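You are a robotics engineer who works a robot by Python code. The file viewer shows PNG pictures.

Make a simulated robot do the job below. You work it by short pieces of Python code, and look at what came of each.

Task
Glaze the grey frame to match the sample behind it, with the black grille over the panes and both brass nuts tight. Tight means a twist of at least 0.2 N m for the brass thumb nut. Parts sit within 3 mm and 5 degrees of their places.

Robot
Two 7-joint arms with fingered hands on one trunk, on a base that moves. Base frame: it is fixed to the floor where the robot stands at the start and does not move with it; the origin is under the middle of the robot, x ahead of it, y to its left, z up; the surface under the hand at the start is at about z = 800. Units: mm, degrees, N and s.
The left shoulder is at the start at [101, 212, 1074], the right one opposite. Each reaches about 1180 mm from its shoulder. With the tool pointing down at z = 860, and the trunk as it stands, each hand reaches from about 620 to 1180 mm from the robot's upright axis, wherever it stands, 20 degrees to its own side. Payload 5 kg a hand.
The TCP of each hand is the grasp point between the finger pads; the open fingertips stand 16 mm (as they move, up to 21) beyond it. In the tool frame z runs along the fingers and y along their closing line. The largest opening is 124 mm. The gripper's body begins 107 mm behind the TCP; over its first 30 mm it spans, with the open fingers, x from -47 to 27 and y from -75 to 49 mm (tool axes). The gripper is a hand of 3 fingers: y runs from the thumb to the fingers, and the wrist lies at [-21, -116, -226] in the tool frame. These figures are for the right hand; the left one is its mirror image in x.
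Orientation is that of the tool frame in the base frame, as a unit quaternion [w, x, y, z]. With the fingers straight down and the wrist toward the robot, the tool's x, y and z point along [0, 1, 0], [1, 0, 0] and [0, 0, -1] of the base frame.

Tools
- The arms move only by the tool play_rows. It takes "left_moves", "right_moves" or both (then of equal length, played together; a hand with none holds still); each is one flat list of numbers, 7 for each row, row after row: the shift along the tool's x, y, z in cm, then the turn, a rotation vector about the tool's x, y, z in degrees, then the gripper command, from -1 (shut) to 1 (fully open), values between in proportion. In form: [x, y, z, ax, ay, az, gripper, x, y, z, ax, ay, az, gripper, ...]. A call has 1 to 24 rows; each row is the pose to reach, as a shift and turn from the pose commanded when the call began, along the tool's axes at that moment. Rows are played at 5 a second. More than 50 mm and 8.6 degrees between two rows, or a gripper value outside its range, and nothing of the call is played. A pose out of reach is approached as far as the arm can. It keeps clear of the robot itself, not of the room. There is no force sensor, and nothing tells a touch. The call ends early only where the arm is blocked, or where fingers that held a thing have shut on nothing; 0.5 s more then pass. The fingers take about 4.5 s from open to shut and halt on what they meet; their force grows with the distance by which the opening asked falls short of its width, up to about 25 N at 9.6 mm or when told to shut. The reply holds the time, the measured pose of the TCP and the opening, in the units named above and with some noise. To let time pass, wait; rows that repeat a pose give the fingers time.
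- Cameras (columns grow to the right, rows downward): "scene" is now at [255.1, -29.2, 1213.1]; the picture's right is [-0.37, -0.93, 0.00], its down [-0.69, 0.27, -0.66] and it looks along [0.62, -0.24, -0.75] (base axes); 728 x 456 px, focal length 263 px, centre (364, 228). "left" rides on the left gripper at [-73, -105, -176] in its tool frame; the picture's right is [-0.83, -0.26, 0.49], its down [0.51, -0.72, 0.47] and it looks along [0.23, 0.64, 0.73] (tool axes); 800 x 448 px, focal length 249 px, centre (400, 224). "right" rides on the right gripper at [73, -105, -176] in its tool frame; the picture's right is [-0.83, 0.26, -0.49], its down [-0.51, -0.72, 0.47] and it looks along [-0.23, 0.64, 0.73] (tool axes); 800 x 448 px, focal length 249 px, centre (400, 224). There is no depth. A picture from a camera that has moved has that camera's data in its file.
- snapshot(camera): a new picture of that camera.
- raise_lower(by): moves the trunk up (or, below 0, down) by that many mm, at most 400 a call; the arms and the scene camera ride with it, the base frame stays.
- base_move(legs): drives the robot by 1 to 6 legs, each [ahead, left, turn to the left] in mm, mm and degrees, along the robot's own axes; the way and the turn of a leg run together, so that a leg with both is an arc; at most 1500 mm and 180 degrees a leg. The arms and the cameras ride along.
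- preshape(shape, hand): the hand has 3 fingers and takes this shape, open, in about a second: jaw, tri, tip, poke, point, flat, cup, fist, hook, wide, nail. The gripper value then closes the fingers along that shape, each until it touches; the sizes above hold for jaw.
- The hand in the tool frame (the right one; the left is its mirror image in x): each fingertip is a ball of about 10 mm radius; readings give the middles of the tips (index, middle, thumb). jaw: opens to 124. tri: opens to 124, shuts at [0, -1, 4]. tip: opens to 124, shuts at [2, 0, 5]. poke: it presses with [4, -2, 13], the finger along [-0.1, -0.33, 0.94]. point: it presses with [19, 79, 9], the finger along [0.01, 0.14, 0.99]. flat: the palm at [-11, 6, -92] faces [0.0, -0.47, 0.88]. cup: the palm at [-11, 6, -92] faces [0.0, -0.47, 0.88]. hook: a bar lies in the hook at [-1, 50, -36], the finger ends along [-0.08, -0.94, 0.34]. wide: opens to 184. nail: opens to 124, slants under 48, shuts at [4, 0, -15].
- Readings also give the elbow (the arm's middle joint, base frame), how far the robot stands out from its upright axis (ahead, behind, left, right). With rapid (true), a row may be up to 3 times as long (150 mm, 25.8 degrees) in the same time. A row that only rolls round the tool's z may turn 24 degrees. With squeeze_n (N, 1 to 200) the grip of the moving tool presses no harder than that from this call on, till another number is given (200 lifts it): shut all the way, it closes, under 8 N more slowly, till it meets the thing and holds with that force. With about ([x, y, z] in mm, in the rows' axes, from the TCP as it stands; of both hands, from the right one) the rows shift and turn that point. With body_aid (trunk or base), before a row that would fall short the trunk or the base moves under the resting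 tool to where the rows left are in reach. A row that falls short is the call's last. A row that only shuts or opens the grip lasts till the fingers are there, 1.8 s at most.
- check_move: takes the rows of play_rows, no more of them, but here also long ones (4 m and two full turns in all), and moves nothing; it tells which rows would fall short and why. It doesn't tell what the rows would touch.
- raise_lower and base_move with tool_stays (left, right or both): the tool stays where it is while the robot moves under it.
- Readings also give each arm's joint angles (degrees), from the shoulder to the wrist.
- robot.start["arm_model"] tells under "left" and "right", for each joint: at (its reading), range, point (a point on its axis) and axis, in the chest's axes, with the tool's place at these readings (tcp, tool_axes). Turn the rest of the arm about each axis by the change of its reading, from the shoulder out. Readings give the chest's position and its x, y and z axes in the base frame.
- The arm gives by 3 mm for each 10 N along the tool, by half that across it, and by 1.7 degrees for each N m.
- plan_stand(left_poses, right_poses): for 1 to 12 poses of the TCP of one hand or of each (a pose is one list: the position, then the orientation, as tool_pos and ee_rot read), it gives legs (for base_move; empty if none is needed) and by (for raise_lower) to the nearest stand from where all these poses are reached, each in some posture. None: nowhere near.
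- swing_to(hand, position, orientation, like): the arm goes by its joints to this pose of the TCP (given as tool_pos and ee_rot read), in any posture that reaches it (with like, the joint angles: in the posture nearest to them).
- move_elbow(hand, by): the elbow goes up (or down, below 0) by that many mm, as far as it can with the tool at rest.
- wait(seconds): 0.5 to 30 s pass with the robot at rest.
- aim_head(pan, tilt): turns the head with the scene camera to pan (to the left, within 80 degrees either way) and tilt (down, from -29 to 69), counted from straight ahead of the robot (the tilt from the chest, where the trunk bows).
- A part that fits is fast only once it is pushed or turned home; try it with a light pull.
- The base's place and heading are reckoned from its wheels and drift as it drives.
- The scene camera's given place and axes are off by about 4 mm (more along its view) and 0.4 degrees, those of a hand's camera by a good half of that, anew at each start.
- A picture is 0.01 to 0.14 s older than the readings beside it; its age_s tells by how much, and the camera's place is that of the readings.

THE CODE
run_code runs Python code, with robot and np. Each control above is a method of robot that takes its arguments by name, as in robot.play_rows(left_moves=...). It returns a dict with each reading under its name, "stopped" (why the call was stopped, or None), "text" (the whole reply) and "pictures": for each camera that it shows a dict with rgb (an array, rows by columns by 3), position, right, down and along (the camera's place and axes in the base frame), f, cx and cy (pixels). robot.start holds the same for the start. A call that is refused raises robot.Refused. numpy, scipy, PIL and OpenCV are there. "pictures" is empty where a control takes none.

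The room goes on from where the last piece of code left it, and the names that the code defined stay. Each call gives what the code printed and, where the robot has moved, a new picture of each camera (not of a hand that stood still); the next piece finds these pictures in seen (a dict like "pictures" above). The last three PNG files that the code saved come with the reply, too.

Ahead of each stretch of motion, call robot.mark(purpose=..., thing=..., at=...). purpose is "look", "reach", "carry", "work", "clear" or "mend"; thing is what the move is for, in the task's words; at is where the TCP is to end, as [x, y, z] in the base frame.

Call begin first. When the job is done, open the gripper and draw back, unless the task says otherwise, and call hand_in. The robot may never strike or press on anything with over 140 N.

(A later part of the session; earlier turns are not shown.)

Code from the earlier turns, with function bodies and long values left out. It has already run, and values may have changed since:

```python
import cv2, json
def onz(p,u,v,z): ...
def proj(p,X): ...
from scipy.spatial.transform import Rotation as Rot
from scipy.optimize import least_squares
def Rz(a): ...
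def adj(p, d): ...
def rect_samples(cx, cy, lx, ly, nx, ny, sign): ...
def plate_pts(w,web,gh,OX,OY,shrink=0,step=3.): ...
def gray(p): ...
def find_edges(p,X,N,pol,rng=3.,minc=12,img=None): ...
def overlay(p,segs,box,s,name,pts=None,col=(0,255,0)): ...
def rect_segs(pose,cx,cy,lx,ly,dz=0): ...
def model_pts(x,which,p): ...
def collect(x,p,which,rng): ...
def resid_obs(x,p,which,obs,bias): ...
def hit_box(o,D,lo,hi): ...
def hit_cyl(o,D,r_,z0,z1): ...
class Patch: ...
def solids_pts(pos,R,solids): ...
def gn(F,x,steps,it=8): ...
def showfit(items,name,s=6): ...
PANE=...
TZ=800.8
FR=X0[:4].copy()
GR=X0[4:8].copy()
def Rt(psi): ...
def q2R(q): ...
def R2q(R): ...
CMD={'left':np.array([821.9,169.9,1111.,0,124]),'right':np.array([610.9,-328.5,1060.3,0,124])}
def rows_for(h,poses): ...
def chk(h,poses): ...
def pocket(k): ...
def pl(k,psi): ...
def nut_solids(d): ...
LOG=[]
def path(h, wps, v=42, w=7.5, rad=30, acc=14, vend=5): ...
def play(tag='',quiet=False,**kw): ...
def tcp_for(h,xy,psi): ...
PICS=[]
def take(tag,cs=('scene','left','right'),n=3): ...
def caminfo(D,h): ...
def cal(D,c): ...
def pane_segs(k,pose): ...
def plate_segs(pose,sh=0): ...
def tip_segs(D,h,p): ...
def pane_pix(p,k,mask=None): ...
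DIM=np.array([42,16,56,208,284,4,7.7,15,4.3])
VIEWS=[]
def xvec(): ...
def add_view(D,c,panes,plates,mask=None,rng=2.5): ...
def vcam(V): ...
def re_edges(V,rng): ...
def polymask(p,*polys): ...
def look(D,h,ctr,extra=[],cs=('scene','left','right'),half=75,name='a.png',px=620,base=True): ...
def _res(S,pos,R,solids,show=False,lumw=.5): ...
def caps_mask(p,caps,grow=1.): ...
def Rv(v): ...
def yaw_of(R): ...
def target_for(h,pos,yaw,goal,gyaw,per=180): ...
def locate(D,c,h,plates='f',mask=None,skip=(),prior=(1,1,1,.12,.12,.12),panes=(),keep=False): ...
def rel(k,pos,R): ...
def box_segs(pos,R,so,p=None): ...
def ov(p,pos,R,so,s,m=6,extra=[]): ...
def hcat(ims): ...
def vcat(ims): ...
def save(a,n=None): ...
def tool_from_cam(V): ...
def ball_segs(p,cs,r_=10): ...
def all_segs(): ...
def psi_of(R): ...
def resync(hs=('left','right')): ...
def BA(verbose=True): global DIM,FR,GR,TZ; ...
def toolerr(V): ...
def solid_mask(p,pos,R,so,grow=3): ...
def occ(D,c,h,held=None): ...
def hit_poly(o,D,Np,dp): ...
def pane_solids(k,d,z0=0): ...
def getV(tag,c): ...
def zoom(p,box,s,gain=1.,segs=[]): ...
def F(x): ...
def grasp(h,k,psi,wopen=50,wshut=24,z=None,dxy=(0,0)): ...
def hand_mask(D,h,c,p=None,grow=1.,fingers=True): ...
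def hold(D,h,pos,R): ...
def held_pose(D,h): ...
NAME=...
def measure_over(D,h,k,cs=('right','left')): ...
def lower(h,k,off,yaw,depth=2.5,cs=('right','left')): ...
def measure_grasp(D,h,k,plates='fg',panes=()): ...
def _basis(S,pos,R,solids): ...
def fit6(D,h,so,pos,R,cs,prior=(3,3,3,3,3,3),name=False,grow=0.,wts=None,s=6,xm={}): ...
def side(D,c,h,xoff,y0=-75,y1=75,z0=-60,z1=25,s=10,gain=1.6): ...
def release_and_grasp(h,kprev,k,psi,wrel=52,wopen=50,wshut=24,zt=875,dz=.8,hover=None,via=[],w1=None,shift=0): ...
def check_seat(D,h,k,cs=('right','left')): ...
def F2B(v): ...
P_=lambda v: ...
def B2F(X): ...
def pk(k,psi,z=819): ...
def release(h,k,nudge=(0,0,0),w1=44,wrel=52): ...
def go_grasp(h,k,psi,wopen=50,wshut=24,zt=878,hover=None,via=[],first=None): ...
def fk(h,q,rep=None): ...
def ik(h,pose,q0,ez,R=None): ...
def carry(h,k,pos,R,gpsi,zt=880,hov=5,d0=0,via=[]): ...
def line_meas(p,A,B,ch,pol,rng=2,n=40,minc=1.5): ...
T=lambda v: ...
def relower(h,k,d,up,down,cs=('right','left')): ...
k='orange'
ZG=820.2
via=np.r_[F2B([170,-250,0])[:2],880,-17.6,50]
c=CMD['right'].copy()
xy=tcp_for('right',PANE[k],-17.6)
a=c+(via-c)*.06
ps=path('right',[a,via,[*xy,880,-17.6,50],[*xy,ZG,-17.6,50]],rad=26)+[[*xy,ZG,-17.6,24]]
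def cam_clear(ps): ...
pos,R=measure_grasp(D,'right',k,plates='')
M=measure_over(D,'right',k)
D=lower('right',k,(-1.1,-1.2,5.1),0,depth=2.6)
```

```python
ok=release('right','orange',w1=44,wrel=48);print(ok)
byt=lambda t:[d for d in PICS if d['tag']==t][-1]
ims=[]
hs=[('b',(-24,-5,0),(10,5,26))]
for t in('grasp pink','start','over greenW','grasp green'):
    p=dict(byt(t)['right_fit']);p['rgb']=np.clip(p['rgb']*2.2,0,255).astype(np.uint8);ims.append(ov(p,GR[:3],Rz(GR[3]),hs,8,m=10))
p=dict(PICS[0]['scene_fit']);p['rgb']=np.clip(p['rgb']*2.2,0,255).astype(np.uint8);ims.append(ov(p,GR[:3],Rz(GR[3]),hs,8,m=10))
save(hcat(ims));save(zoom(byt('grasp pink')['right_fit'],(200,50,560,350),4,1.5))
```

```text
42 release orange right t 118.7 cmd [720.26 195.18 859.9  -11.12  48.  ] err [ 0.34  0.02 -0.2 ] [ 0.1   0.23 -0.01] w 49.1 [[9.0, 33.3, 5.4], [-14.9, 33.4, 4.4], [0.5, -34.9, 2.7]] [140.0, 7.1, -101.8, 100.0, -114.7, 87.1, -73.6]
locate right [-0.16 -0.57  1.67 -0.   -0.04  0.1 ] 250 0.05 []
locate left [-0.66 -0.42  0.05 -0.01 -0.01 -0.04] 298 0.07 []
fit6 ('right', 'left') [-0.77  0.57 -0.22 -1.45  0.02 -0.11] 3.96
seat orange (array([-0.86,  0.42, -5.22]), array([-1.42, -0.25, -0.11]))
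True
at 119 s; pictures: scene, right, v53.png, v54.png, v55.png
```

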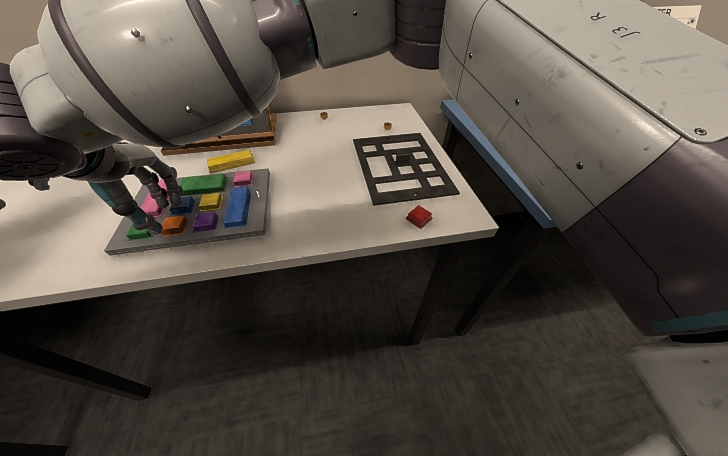

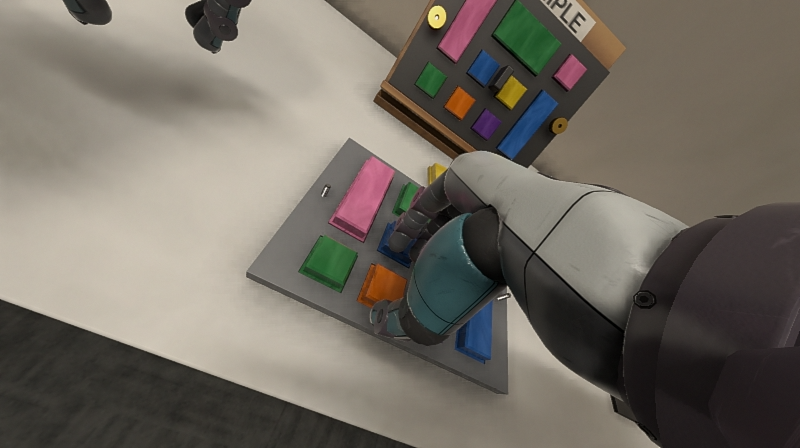

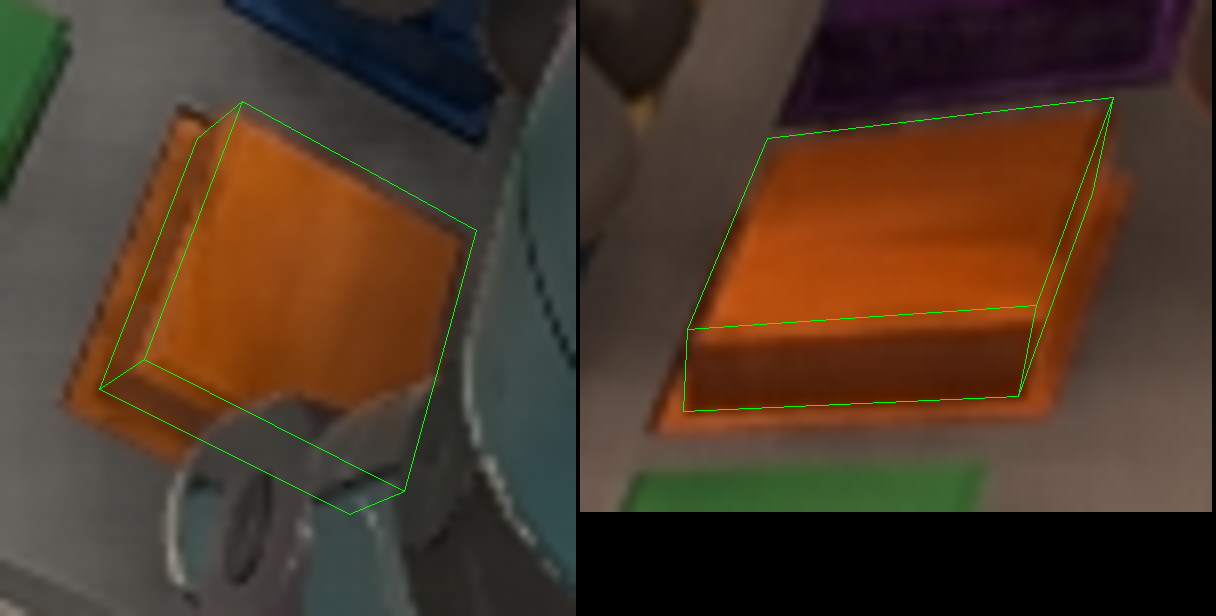

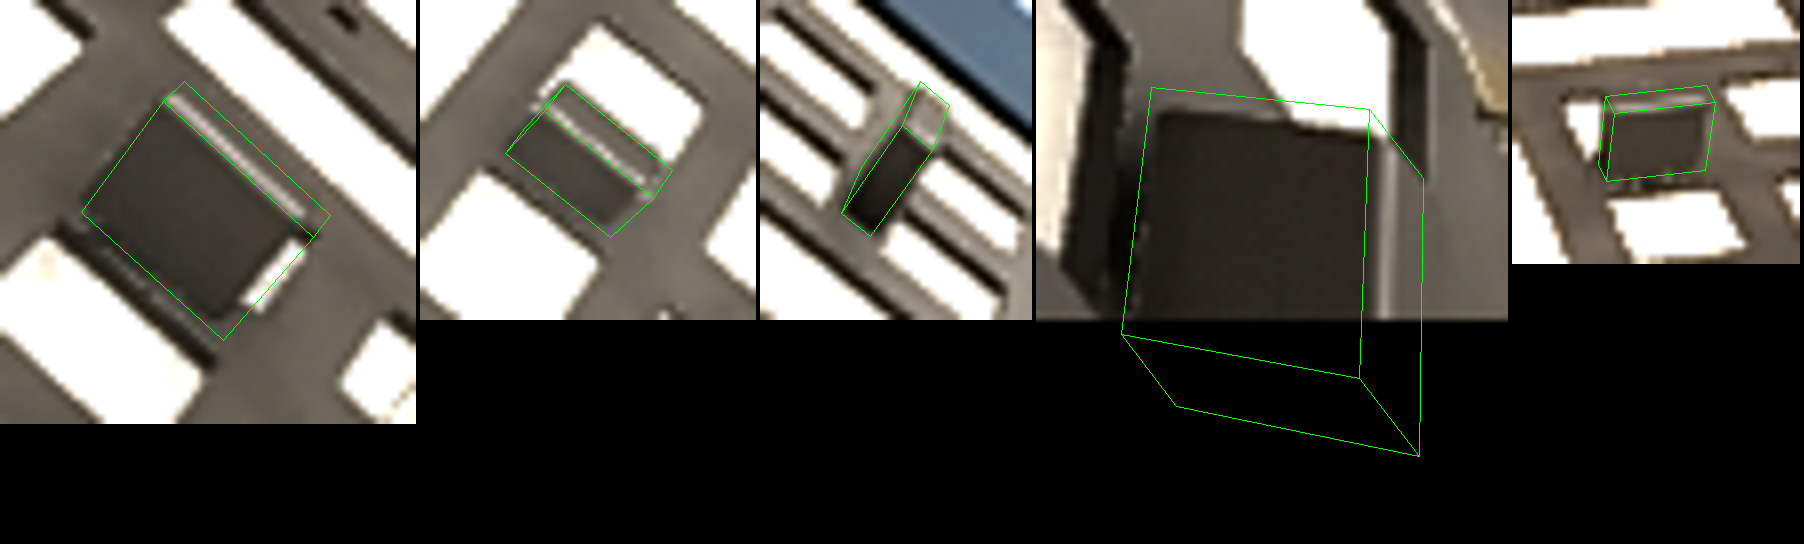

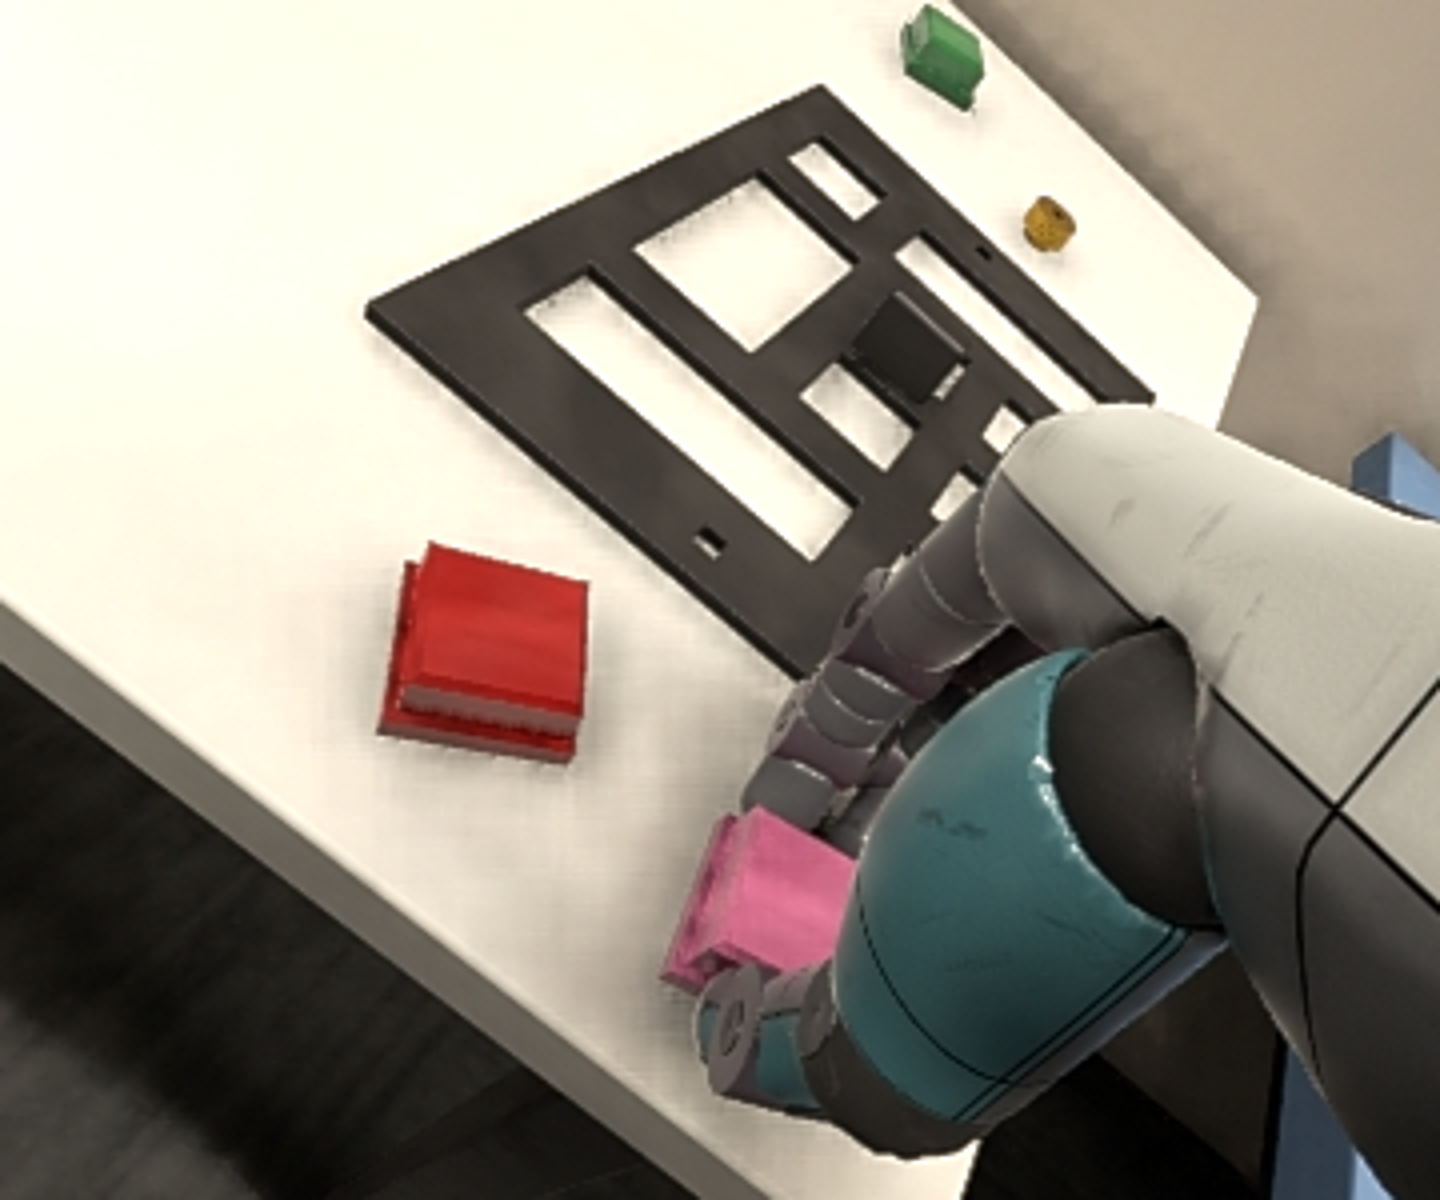

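```python
def p7(p): p=np.array(p,float);return np.r_[p,np.zeros(7-len(p))]
for h in CMD: CMD[h]=p7(CMD[h])
def Rp(p): p=p7(p);return Rt(p[3])@Rv([p[5],p[6],0])
def rows_for(h,poses):
    c=CMD[h];R=Rp(c);out=[]
    for p in poses:
        d=R.T@(np.array(p[:3])-c[:3])/10
        out+=[*d,*np.degrees(Rot.from_matrix(R.T@Rp(p)).as_rotvec()),float(np.clip(p[4]/62-1,-1,1))]
    return [float(v) for v in out]
def path(h,wps,v=42,w=7.5,rad=30,acc=14,vend=5):
    P=[p7(CMD[h])]+[p7(p) for p in wps]
    dist=lambda a,b:max(np.linalg.norm((b-a)[:3]),np.linalg.norm((b-a)[[3,5,6]])*v/w,1e-6)
    pts=[P[0]]
    for i in range(1,len(P)-1):
        a,b,c=P[i-1],P[i],P[i+1]
        fa=min(rad/dist(a,b),.6 if i==1 else .5);fc=min(rad/dist(b,c),.6 if i==len(P)-2 else .5)
        A=b+(a-b)*fa;Cc=b+(c-b)*fc
        pts+=[(1-t)**2*A+2*t*(1-t)*b+t*t*Cc for t in np.linspace(0,1,12)]
    pts.append(P[-1]);pts=np.array(pts)
    S=np.r_[0,np.cumsum([dist(a,b) for a,b in zip(pts[:-1],pts[1:])])]
    for n in range(1,200):
        i=np.arange(n);st=np.minimum(np.minimum(8+acc*i,vend+acc*.7*(n-1-i)),v)
        if st.sum()>=S[-1]: break
    si=np.cumsum(st)/st.sum()*S[-1]
    return [np.array([np.interp(t,S,pts[:,j]) for j in range(7)]) for t in si]
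def play(tag='',quiet=False,**kw):
    hs=[h for h in('left','right') if h in kw];ps={h:list(kw.pop(h)) for h in hs};n=max(len(p) for p in ps.values())
    for h in hs: ps[h]+=[ps[h][-1]]*(n-len(ps[h]))
    for i in range(0,n,24):
        rep=robot.play_rows(**{h+'_moves':rows_for(h,ps[h][i:i+24]) for h in hs},**kw)
        for h in hs: CMD[h]=p7(ps[h][i:i+24][-1])
        if rep['stopped']: print('STOPPED',rep['text']);break
    LOG.append(dict(tag=tag,rep=rep,cmd={h:CMD[h].copy() for h in CMD},hs=hs))
    for h in hs:
        dr=np.degrees(Rot.from_matrix(q2R(rep[h+'_ee_rot'])@Rp(CMD[h]).T).as_rotvec())
        if not quiet: print(len(LOG)-1,tag,h,'t',rep['time_s'],'cmd',CMD[h],'err',np.array(rep[h+'_tool_pos'])-CMD[h][:3],dr,'w',rep[h+'_grip_width'],rep[h+'_fingertips'],rep[h+'_joint angles'])
    if rep['stopped']: raise RuntimeError('stopped')
    return rep
PIT=-2.5
print('finger side height',(Rp([0,0,0,0,0,PIT])@[0,15,5])[2],(Rp([0,0,0,0,0,PIT])@[0,-15,3.6])[2])
def handle_pose(pose,z,w):
    psi=pose[3]-90;hc=pose[:3]+Rz(pose[3])@[-7,0,z];R=Rp([0,0,0,psi,0,PIT])
    return np.r_[hc-R@[-3.6,-.3,4.4],psi,w,PIT,0]
g0=handle_pose(GR,21,30);g1=handle_pose(FR+[0,0,4,0],21,0);up=np.array([0,0,55,0,0,0,0.])
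print(g0,g1);t=chk('right',[g0+up,g0,g0+up,g1+up*.8,g1]);print(t);assert 'every row' in t
c=CMD['right'].copy();e=g0+up;a=c+(e-c)*.05;a[2]=884
robot.mark(purpose='reach',thing='black grille',at=[float(v) for v in g0[:3]])
play('at handle',right=path('right',[a,e,g0+up*.3],rad=22))
D=take('at handle');V=locate(D,'right','right','g',mask=occ(D,'right','right'),keep=True);print(toolerr(V))
p=dict(D['right_fit']);p['rgb']=np.clip(p['rgb']*2.2,0,255).astype(np.uint8);hs=[('b',(-22,-5,0),(8,5,26))]
save(ov(p,GR[:3],Rz(GR[3]),hs,10,m=25))
```

```text
finger side height -4.340950297429249 -4.250864408174728
[ 771.8  -338.69  829.07  -10.56   30.     -2.5     0.  ] [ 775.05  150.69  845.57 -100.75    0.     -2.5     0.  ]
every row is in reach
right fingertips at the last pose, as now bent (base frame): [[778.0, 116.0, 843.0], [754.0, 120.0, 843.0], [782.0, 185.0, 842.0]]
43 at handle right t 122.7 cmd [ 771.8  -338.69  845.57  -10.56   30.     -2.5     0.  ] err [-1.9  -0.71  1.23] [ 0.08  0.05 -0.15] w 31.2 [[8.1, 23.7, 5.0], [-15.4, 25.7, 4.5], [0.2, -25.9, 2.6]] [142.4, 66.2, -109.3, 114.9, -123.1, 64.7, -111.0]
locate right [ 0.07  1.61  0.8  -0.14 -0.02  0.07] 585 0.13 []
[-1.08 -1.23 -0.34 -0.41 -2.39 -0.14]
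at 123 s; pictures: scene, right, v56.png
```

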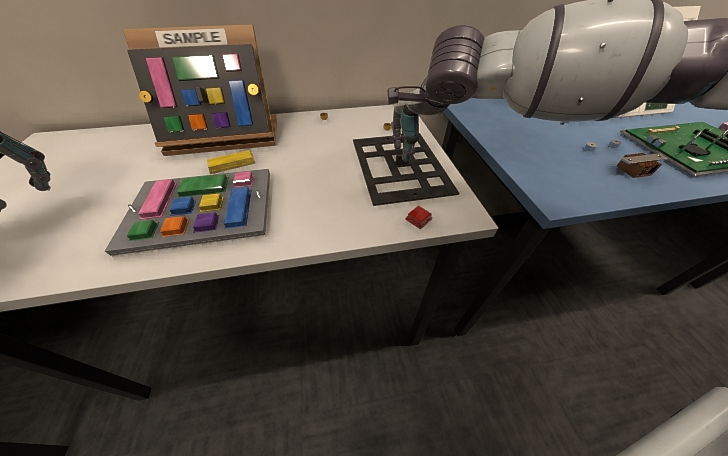

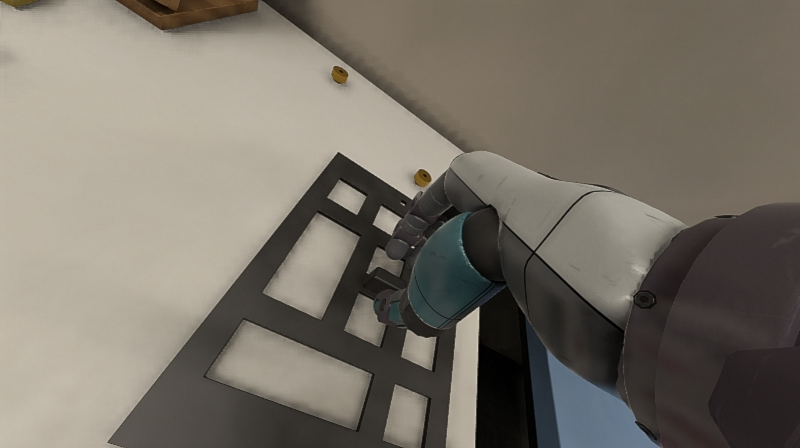

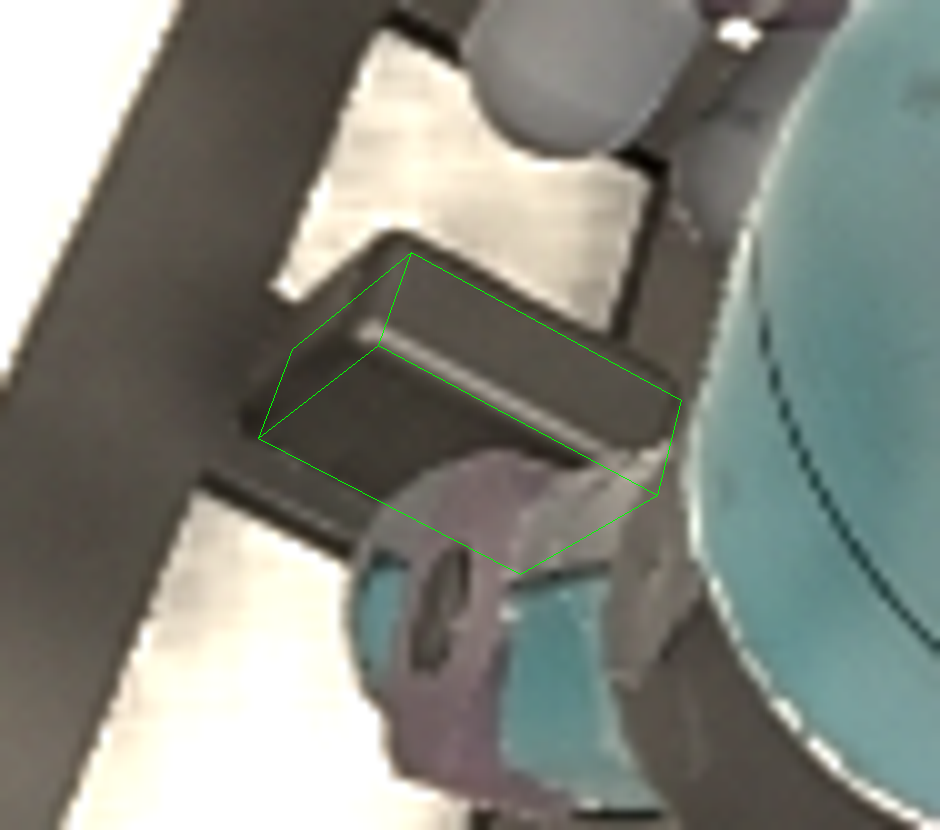

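```python
def toolerr(V):
    t,R=tool_from_cam(V);c=V['D']['cmd'][V['c']];return np.r_[t-c[:3],np.degrees(Rot.from_matrix(R@Rp(c).T).as_rotvec())]
g=g0.copy();g[:3]+=Rz(GR[3])@[1.6,0,0]+[1.,1.2,.2];g[4]=24
gs=g.copy();gs[4]=0
play('grip handle',right=path('right',[g])+[gs],squeeze_n=24)
D=take('grip handle');V=locate(D,'right','right','g',mask=occ(D,'right','right'),prior=(2,2,2,1,1,1));print(toolerr(V))
hold(D,'right',GR[:3],Rz(GR[3]))
locate(D,'scene','right','f',mask=occ(D,'scene','right'))
save(hcat([zoom(D['right_fit'],(330,215,440,335),8,2.2),zoom(D['scene_fit'],(345,120,470,215),8,1.3,plate_segs(GR,4))]))
```

```text
44 grip handle right t 125.3 cmd [ 773.09 -335.92  829.27  -10.56    0.     -2.5     0.  ] err [1.21 1.22 2.23] [-0.01 -0.02 -0.15] w 8.9 [[7.5, 12.0, 5.2], [-16.8, 13.0, 4.1], [-0.1, -15.4, 3.3]] [141.6, 65.4, -110.6, 114.7, -124.8, 63.4, -109.3]
locate right [-0.09  0.99  0.77  0.03 -0.11  0.02] 546 0.14 []
[ 0.22  0.58 -0.08  0.15  0.02 -0.14]
locate scene [ 0.16 -0.08  0.18  0.02 -0.01 -0.01] 361 0.09 []
at 125 s; pictures: scene, right, v57.png
```

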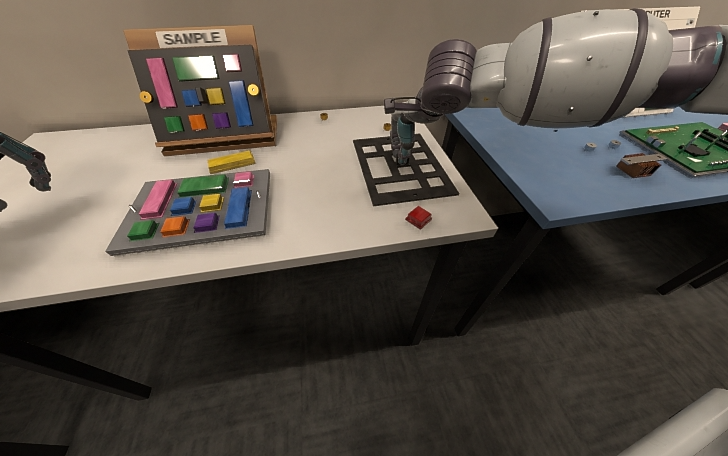

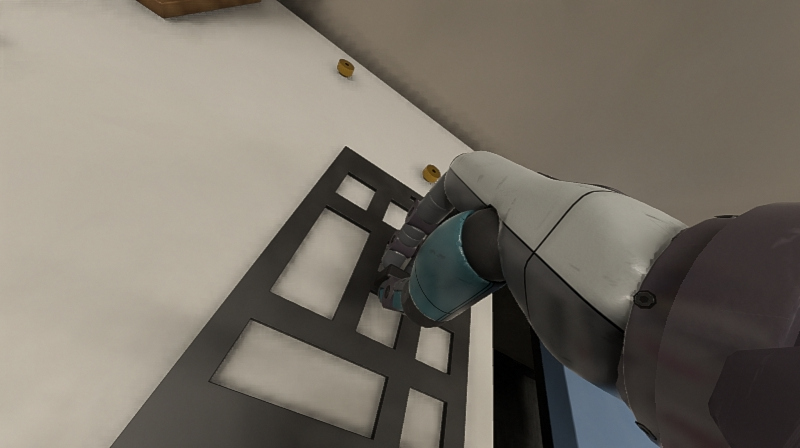

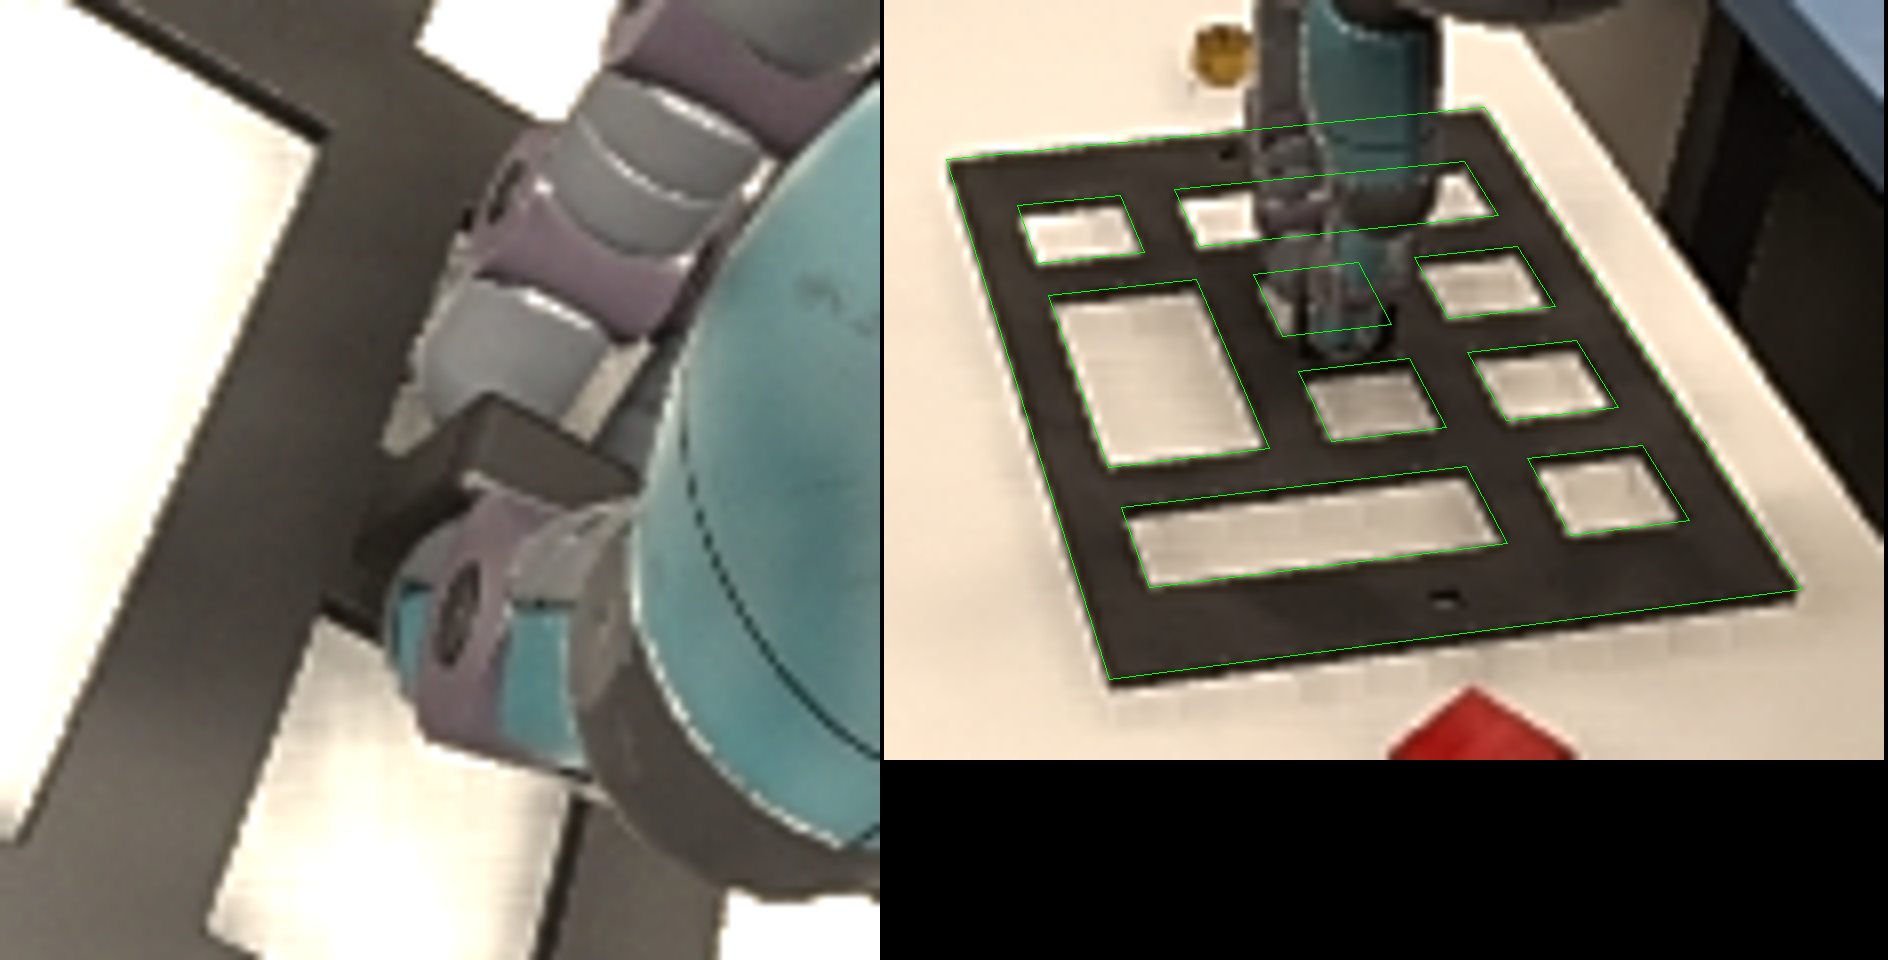

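```python
robot.mark(purpose='carry',thing='black grille',at=[float(v) for v in g1[:3]])
GRIP=dict(cmd=CMD['right'].copy())
t=CMD['right'].copy();t[2]+=45
play('lift grille',right=path('right',[t],acc=6));D=take('lift grille')
GP,GN,GNM=plate_pts(DIM[0],DIM[1],DIM[2],DIM[3],DIM[4],DIM[5])
def grille_segs(pos,R):
    sg=plate_segs([0,0,0,0],4)+rect_segs([0,0,0,0],0,126.7,8.7,8.7)+rect_segs([0,0,0,0],0,-126.7,8.7,8.7)
    return [(pos+R@a,pos+R@b) for a,b in sg]
def fit_grille(D,cs,pos,R,rngs=(6,3,1.5,1.2),masks={},minc=8,sel=None,imgs={}):
    for rng in rngs:
        obs=[]
        for c in cs:
            p=D.get(c+'_fit') or cal(D,c);X=GP@R.T+pos;N=GN@R.T;fc=((p['position']-X)*N).sum(1)>0
            L=GP.copy();L[:,2]-=4.2*fc
            e,n,ok,cn=find_edges(p,L@R.T+pos,N,1,rng,minc,imgs.get(c));M=masks[c];H,W=M.shape
            ok&=~M[np.clip(e[:,1],0,H-1).astype(int),np.clip(e[:,0],0,W-1).astype(int)]
            if sel is not None: ok&=sel
            obs.append((p,L[ok],e[ok],n[ok]))
        F=lambda x:np.concatenate([((proj(p,L@(Rv(x[3:])@R).T+pos+x[:3])-e)*n).sum(1) for p,L,e,n in obs])
        so=least_squares(F,np.zeros(6),loss='cauchy',f_scale=max(.25,rng/5));pos=pos+so.x[:3];R=Rv(so.x[3:])@R
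    print('grille fit',[len(o[1]) for o in obs],np.median(np.abs(so.fun)).round(2));return pos,R
p0,R_=held_pose(D,'right')
p1,R1=fit_grille(D,['right'],p0,R_,masks={'right':occ(D,'right','right')})
print(p1-p0,np.degrees(Rot.from_matrix(Rz(GR[3]).T@R1).as_rotvec()),p1-GR[:3])
save(zoom(cal(D,'right'),(90,120,560,448),3,1.3,grille_segs(p1,R1)))
```

```text
45 lift grille right t 126.6 cmd [ 773.09 -335.92  874.27  -10.56    0.     -2.5     0.  ] err [ 1.51 -0.08  1.23] [ 0.01  0.14 -0.31] w 8.5 [[7.5, 12.0, 5.2], [-14.8, 12.8, 3.6], [-0.1, -15.4, 3.3]] [144.1, 65.7, -107.9, 114.5, -120.5, 66.6, -112.5]
grille fit [495] 0.11
[-0.01 -0.2  -0.64] [0.14 0.86 0.24] [ 1.19 -0.29 45.29]
at 127 s; pictures: scene, right, v58.png
```

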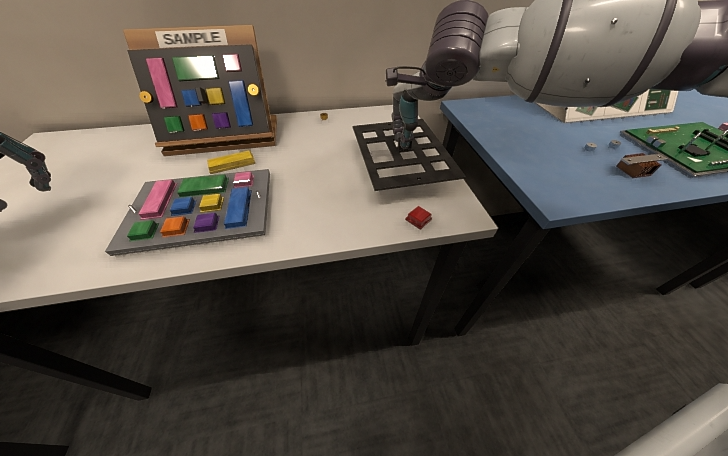

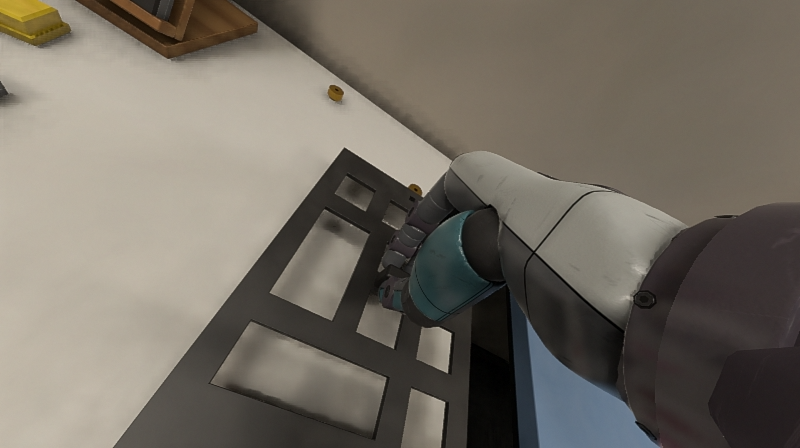

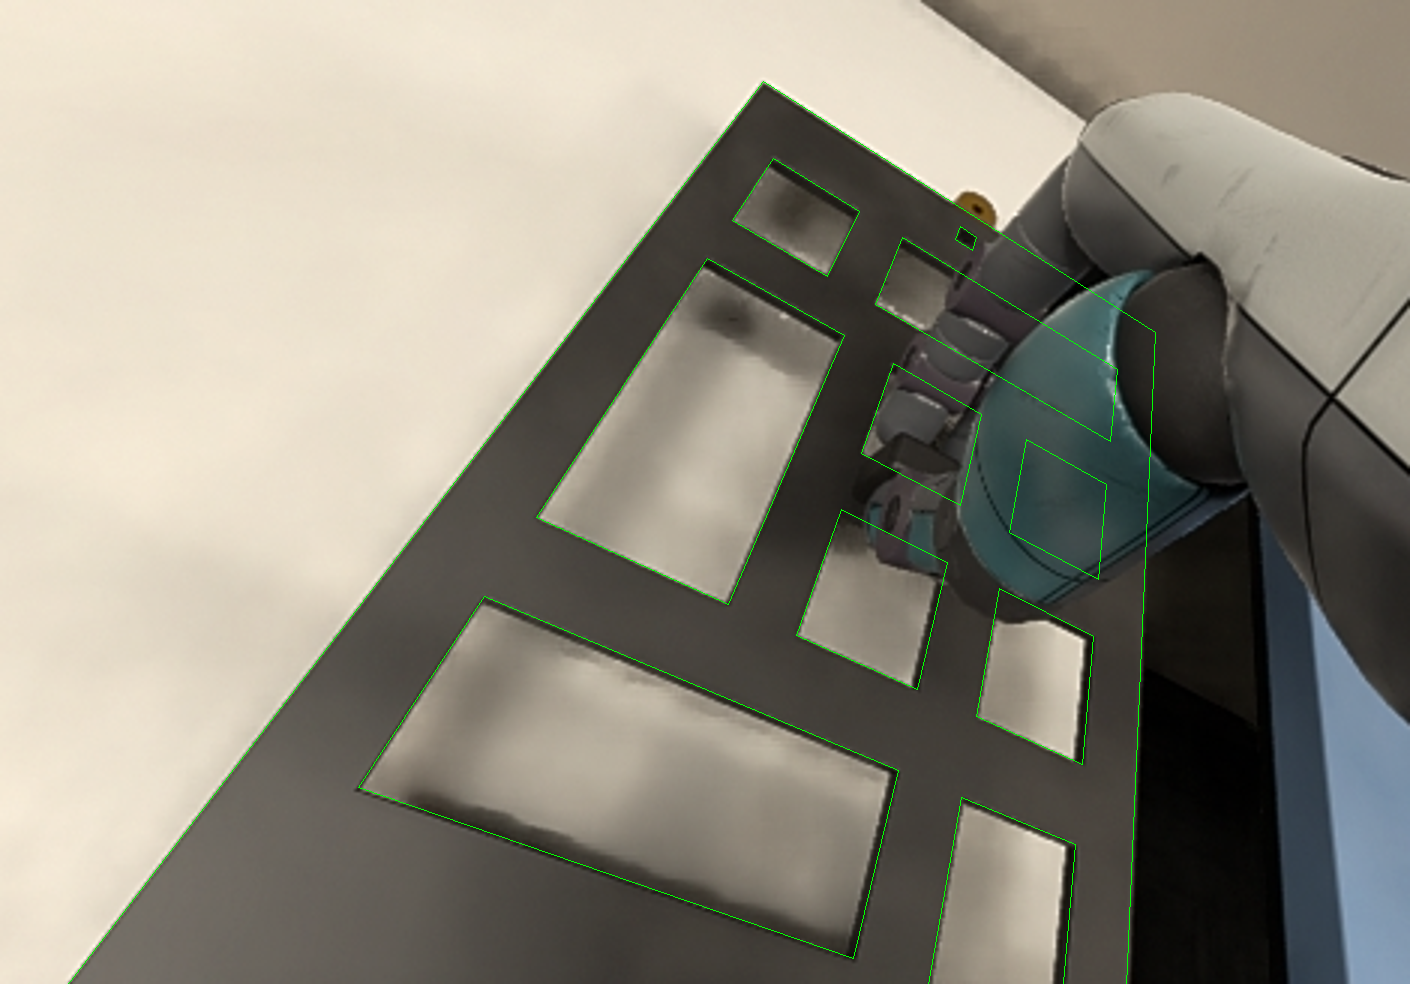

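```python
def pose_from(t,R,w,psi0):
    so=least_squares(lambda x:Rot.from_matrix(Rp([0,0,0,x[0],0,x[1],x[2]]).T@R).as_rotvec(),[psi0,0,0],xtol=1e-12,ftol=1e-12,gtol=1e-12)
    return np.r_[t,so.x[0],w,so.x[1:]]
def move_obj(h,pos,R,gpos,gR):
    c=CMD[h];dR=gR@R.T;return pose_from(gpos+dR@(c[:3]-pos),dR@Rp(c),c[4],c[3]+yaw_of(dR))
D['right_fit']=cal(D,'right');hold(D,'right',p1,R1)
te=toolerr(dict(D=D,c='right',d=np.zeros(6)));print(te)
tg=move_obj('right',p1-te[:3],R1,F2B([0,0,4.2+24]),Rz(FR[3]));print(tg)
c=CMD['right'].copy();hi=tg.copy();hi[2]+=16;a=c+(hi-c)*.2;a[2]=hi[2];m=c+(hi-c)*.62;m[2]=hi[2];m[0]-=15
ps=path('right',[a,m,hi,tg],v=30,w=5.5,rad=25,acc=7)
cl=[]
for q in ps:
    dR=Rp(q)@Rp(c).T
    for s1 in(-1,1):
        for s2 in np.linspace(-1,1,5):
            v=B2F(q[:3]+dR@(p1+R1@[s1*104,s2*142,-4]-c[:3]));cl.append(np.hypot(max(0,235-v[0]),max(0,abs(v[1])-152)))
print(len(ps),min(cl));t=chk('right',ps[-24:]);print(t);assert 'every row' in t and min(cl)>15
play('grille over',right=ps);D=take('grille over')
```

```text
[ 1.39  0.56  0.85 -0.01 -0.03 -0.19]
[ 778.28  149.32  870.54 -101.01    0.     -2.64    0.87]
21 94.52308756602498
every row is in reach
right fingertips at the last pose, as now bent (base frame): [[784.0, 136.0, 867.0], [761.0, 140.0, 868.0], [782.0, 165.0, 868.0]]
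46 grille over right t 131.3 cmd [ 778.28  149.32  870.54 -101.01    0.     -2.64    0.87] err [1.22 0.78 0.26] [ 0.2   0.13 -0.01] w 8.2 [[9.7, 12.4, 4.9], [-16.1, 13.3, 5.1], [1.2, -15.9, 2.5]] [141.7, -10.1, -112.6, 59.1, -75.6, 114.9, -16.8]
at 131 s; pictures: scene, right
```

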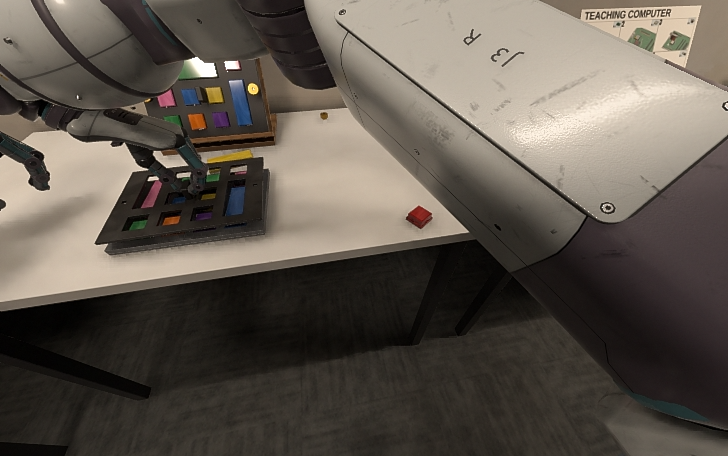

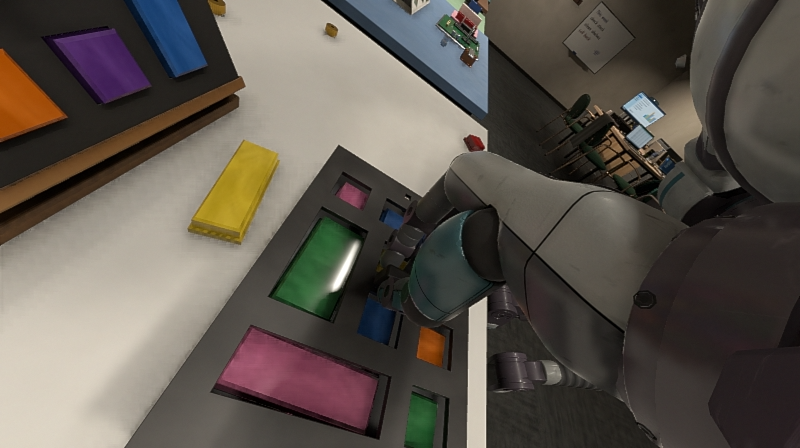

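```python
D=take('grille over',n=8)
Dref=byt('grip handle');locate(Dref,'left','right','f',mask=occ(Dref,'left','right'))
def track(Dref,c,D,polys):
    p=Dref[c+'_fit']
    def nrm(a):
        g=np.log(a.astype(np.float32).mean(2)+10);return np.clip((g-cv2.GaussianBlur(g,(0,0),4))*150+128,0,255).astype(np.uint8)
    a,b=nrm(p['rgb']),nrm(D[c]['rgb']);u=cv2.goodFeaturesToTrack(a,200,.03,4,mask=polymask(p,*polys).astype(np.uint8))
    v,st,er=cv2.calcOpticalFlowPyrLK(a,b,u,None,winSize=(11,11),maxLevel=1,criteria=(3,50,.001));ok=(st[:,0]>0)&(er[:,0]<np.percentile(er,75))
    u=u[ok,0]+.5;v=v[ok,0]+.5;X=np.array([onz(p,*q,TZ+25) for q in u])
    so=least_squares(lambda d:np.r_[(proj(adj(p,d),X)-v).ravel()/.1,d/[.3,.3,.3,.1,.1,.1]],np.zeros(6),loss='cauchy')
    q=adj(p,so.x);q['rgb']=D[c]['rgb'];D[c+'_fit']=q;print('track',c,len(u),np.median(v-u,0),so.x,np.median(np.abs(so.fun[:-6])).round(2)/10)
LP=[[(230,40),(280,5),(440,5),(450,60),(365,170),(320,140)],[(430,165),(630,190),(630,205),(425,182)]]
SP=[[(150,60),(280,60),(280,158),(160,160)],[(400,200),(500,200),(500,245),(400,245)],[(315,108),(335,108),(335,124),(315,124)],[(104,248),(268,232),(268,240),(104,258)]]
track(Dref,'left',D,LP);track(Dref,'scene',D,SP)
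p0,R_=held_pose(D,'right')
def relg(pos,R): return B2F(pos),np.degrees(Rot.from_matrix(Rz(FR[3]).T@R).as_rotvec())
print('rigid',relg(p0,R_))
MK={c:hand_mask(D,'right',c,grow=4) for c in('left','scene','right')}
p1,R1=fit_grille(D,['left','scene'],p0,R_,rngs=(3,2,1.3,1.2),masks=MK,minc=5);print(relg(p1,R1))
p2,R2=fit_grille(D,['left','scene'],p1,R1,rngs=(2,1.3,1.2),masks=MK,minc=5,sel=GNM=='outer');print(relg(p2,R2))
save(zoom(D['left_fit'],(400,0,730,215),5.5,1.4,grille_segs(p1,R1)+rect_segs(FR,0,0,208,284)))
save(zoom(D['scene_fit'],(85,145,280,260),9,1.6,grille_segs(p1,R1)+rect_segs(FR,0,0,208,284)))
```

```text
locate left [-0.98 -0.38  0.13 -0.01  0.04 -0.01] 364 0.06 []
track left 66 [ 0.01 -0.21] [-0.31 -0.1   0.01 -0.03  0.04 -0.02] 0.062
track scene 86 [-0.08 -0.8 ] [-0.74  0.21  1.73 -0.08  0.04 -0.03] 0.158
rigid (array([-0.01,  0.7 , 28.91]), array([0.12, 0.21, 0.28]))
grille fit [369, 483] 0.12
(array([ 2.37,  1.13, 27.59]), array([ 0.38, -1.  ,  2.48]))
grille fit [171, 201] 0.09
(array([ 2.29,  1.64, 27.37]), array([ 0.27, -1.13,  2.44]))
at 131 s; pictures: v59.png, v60.png
```

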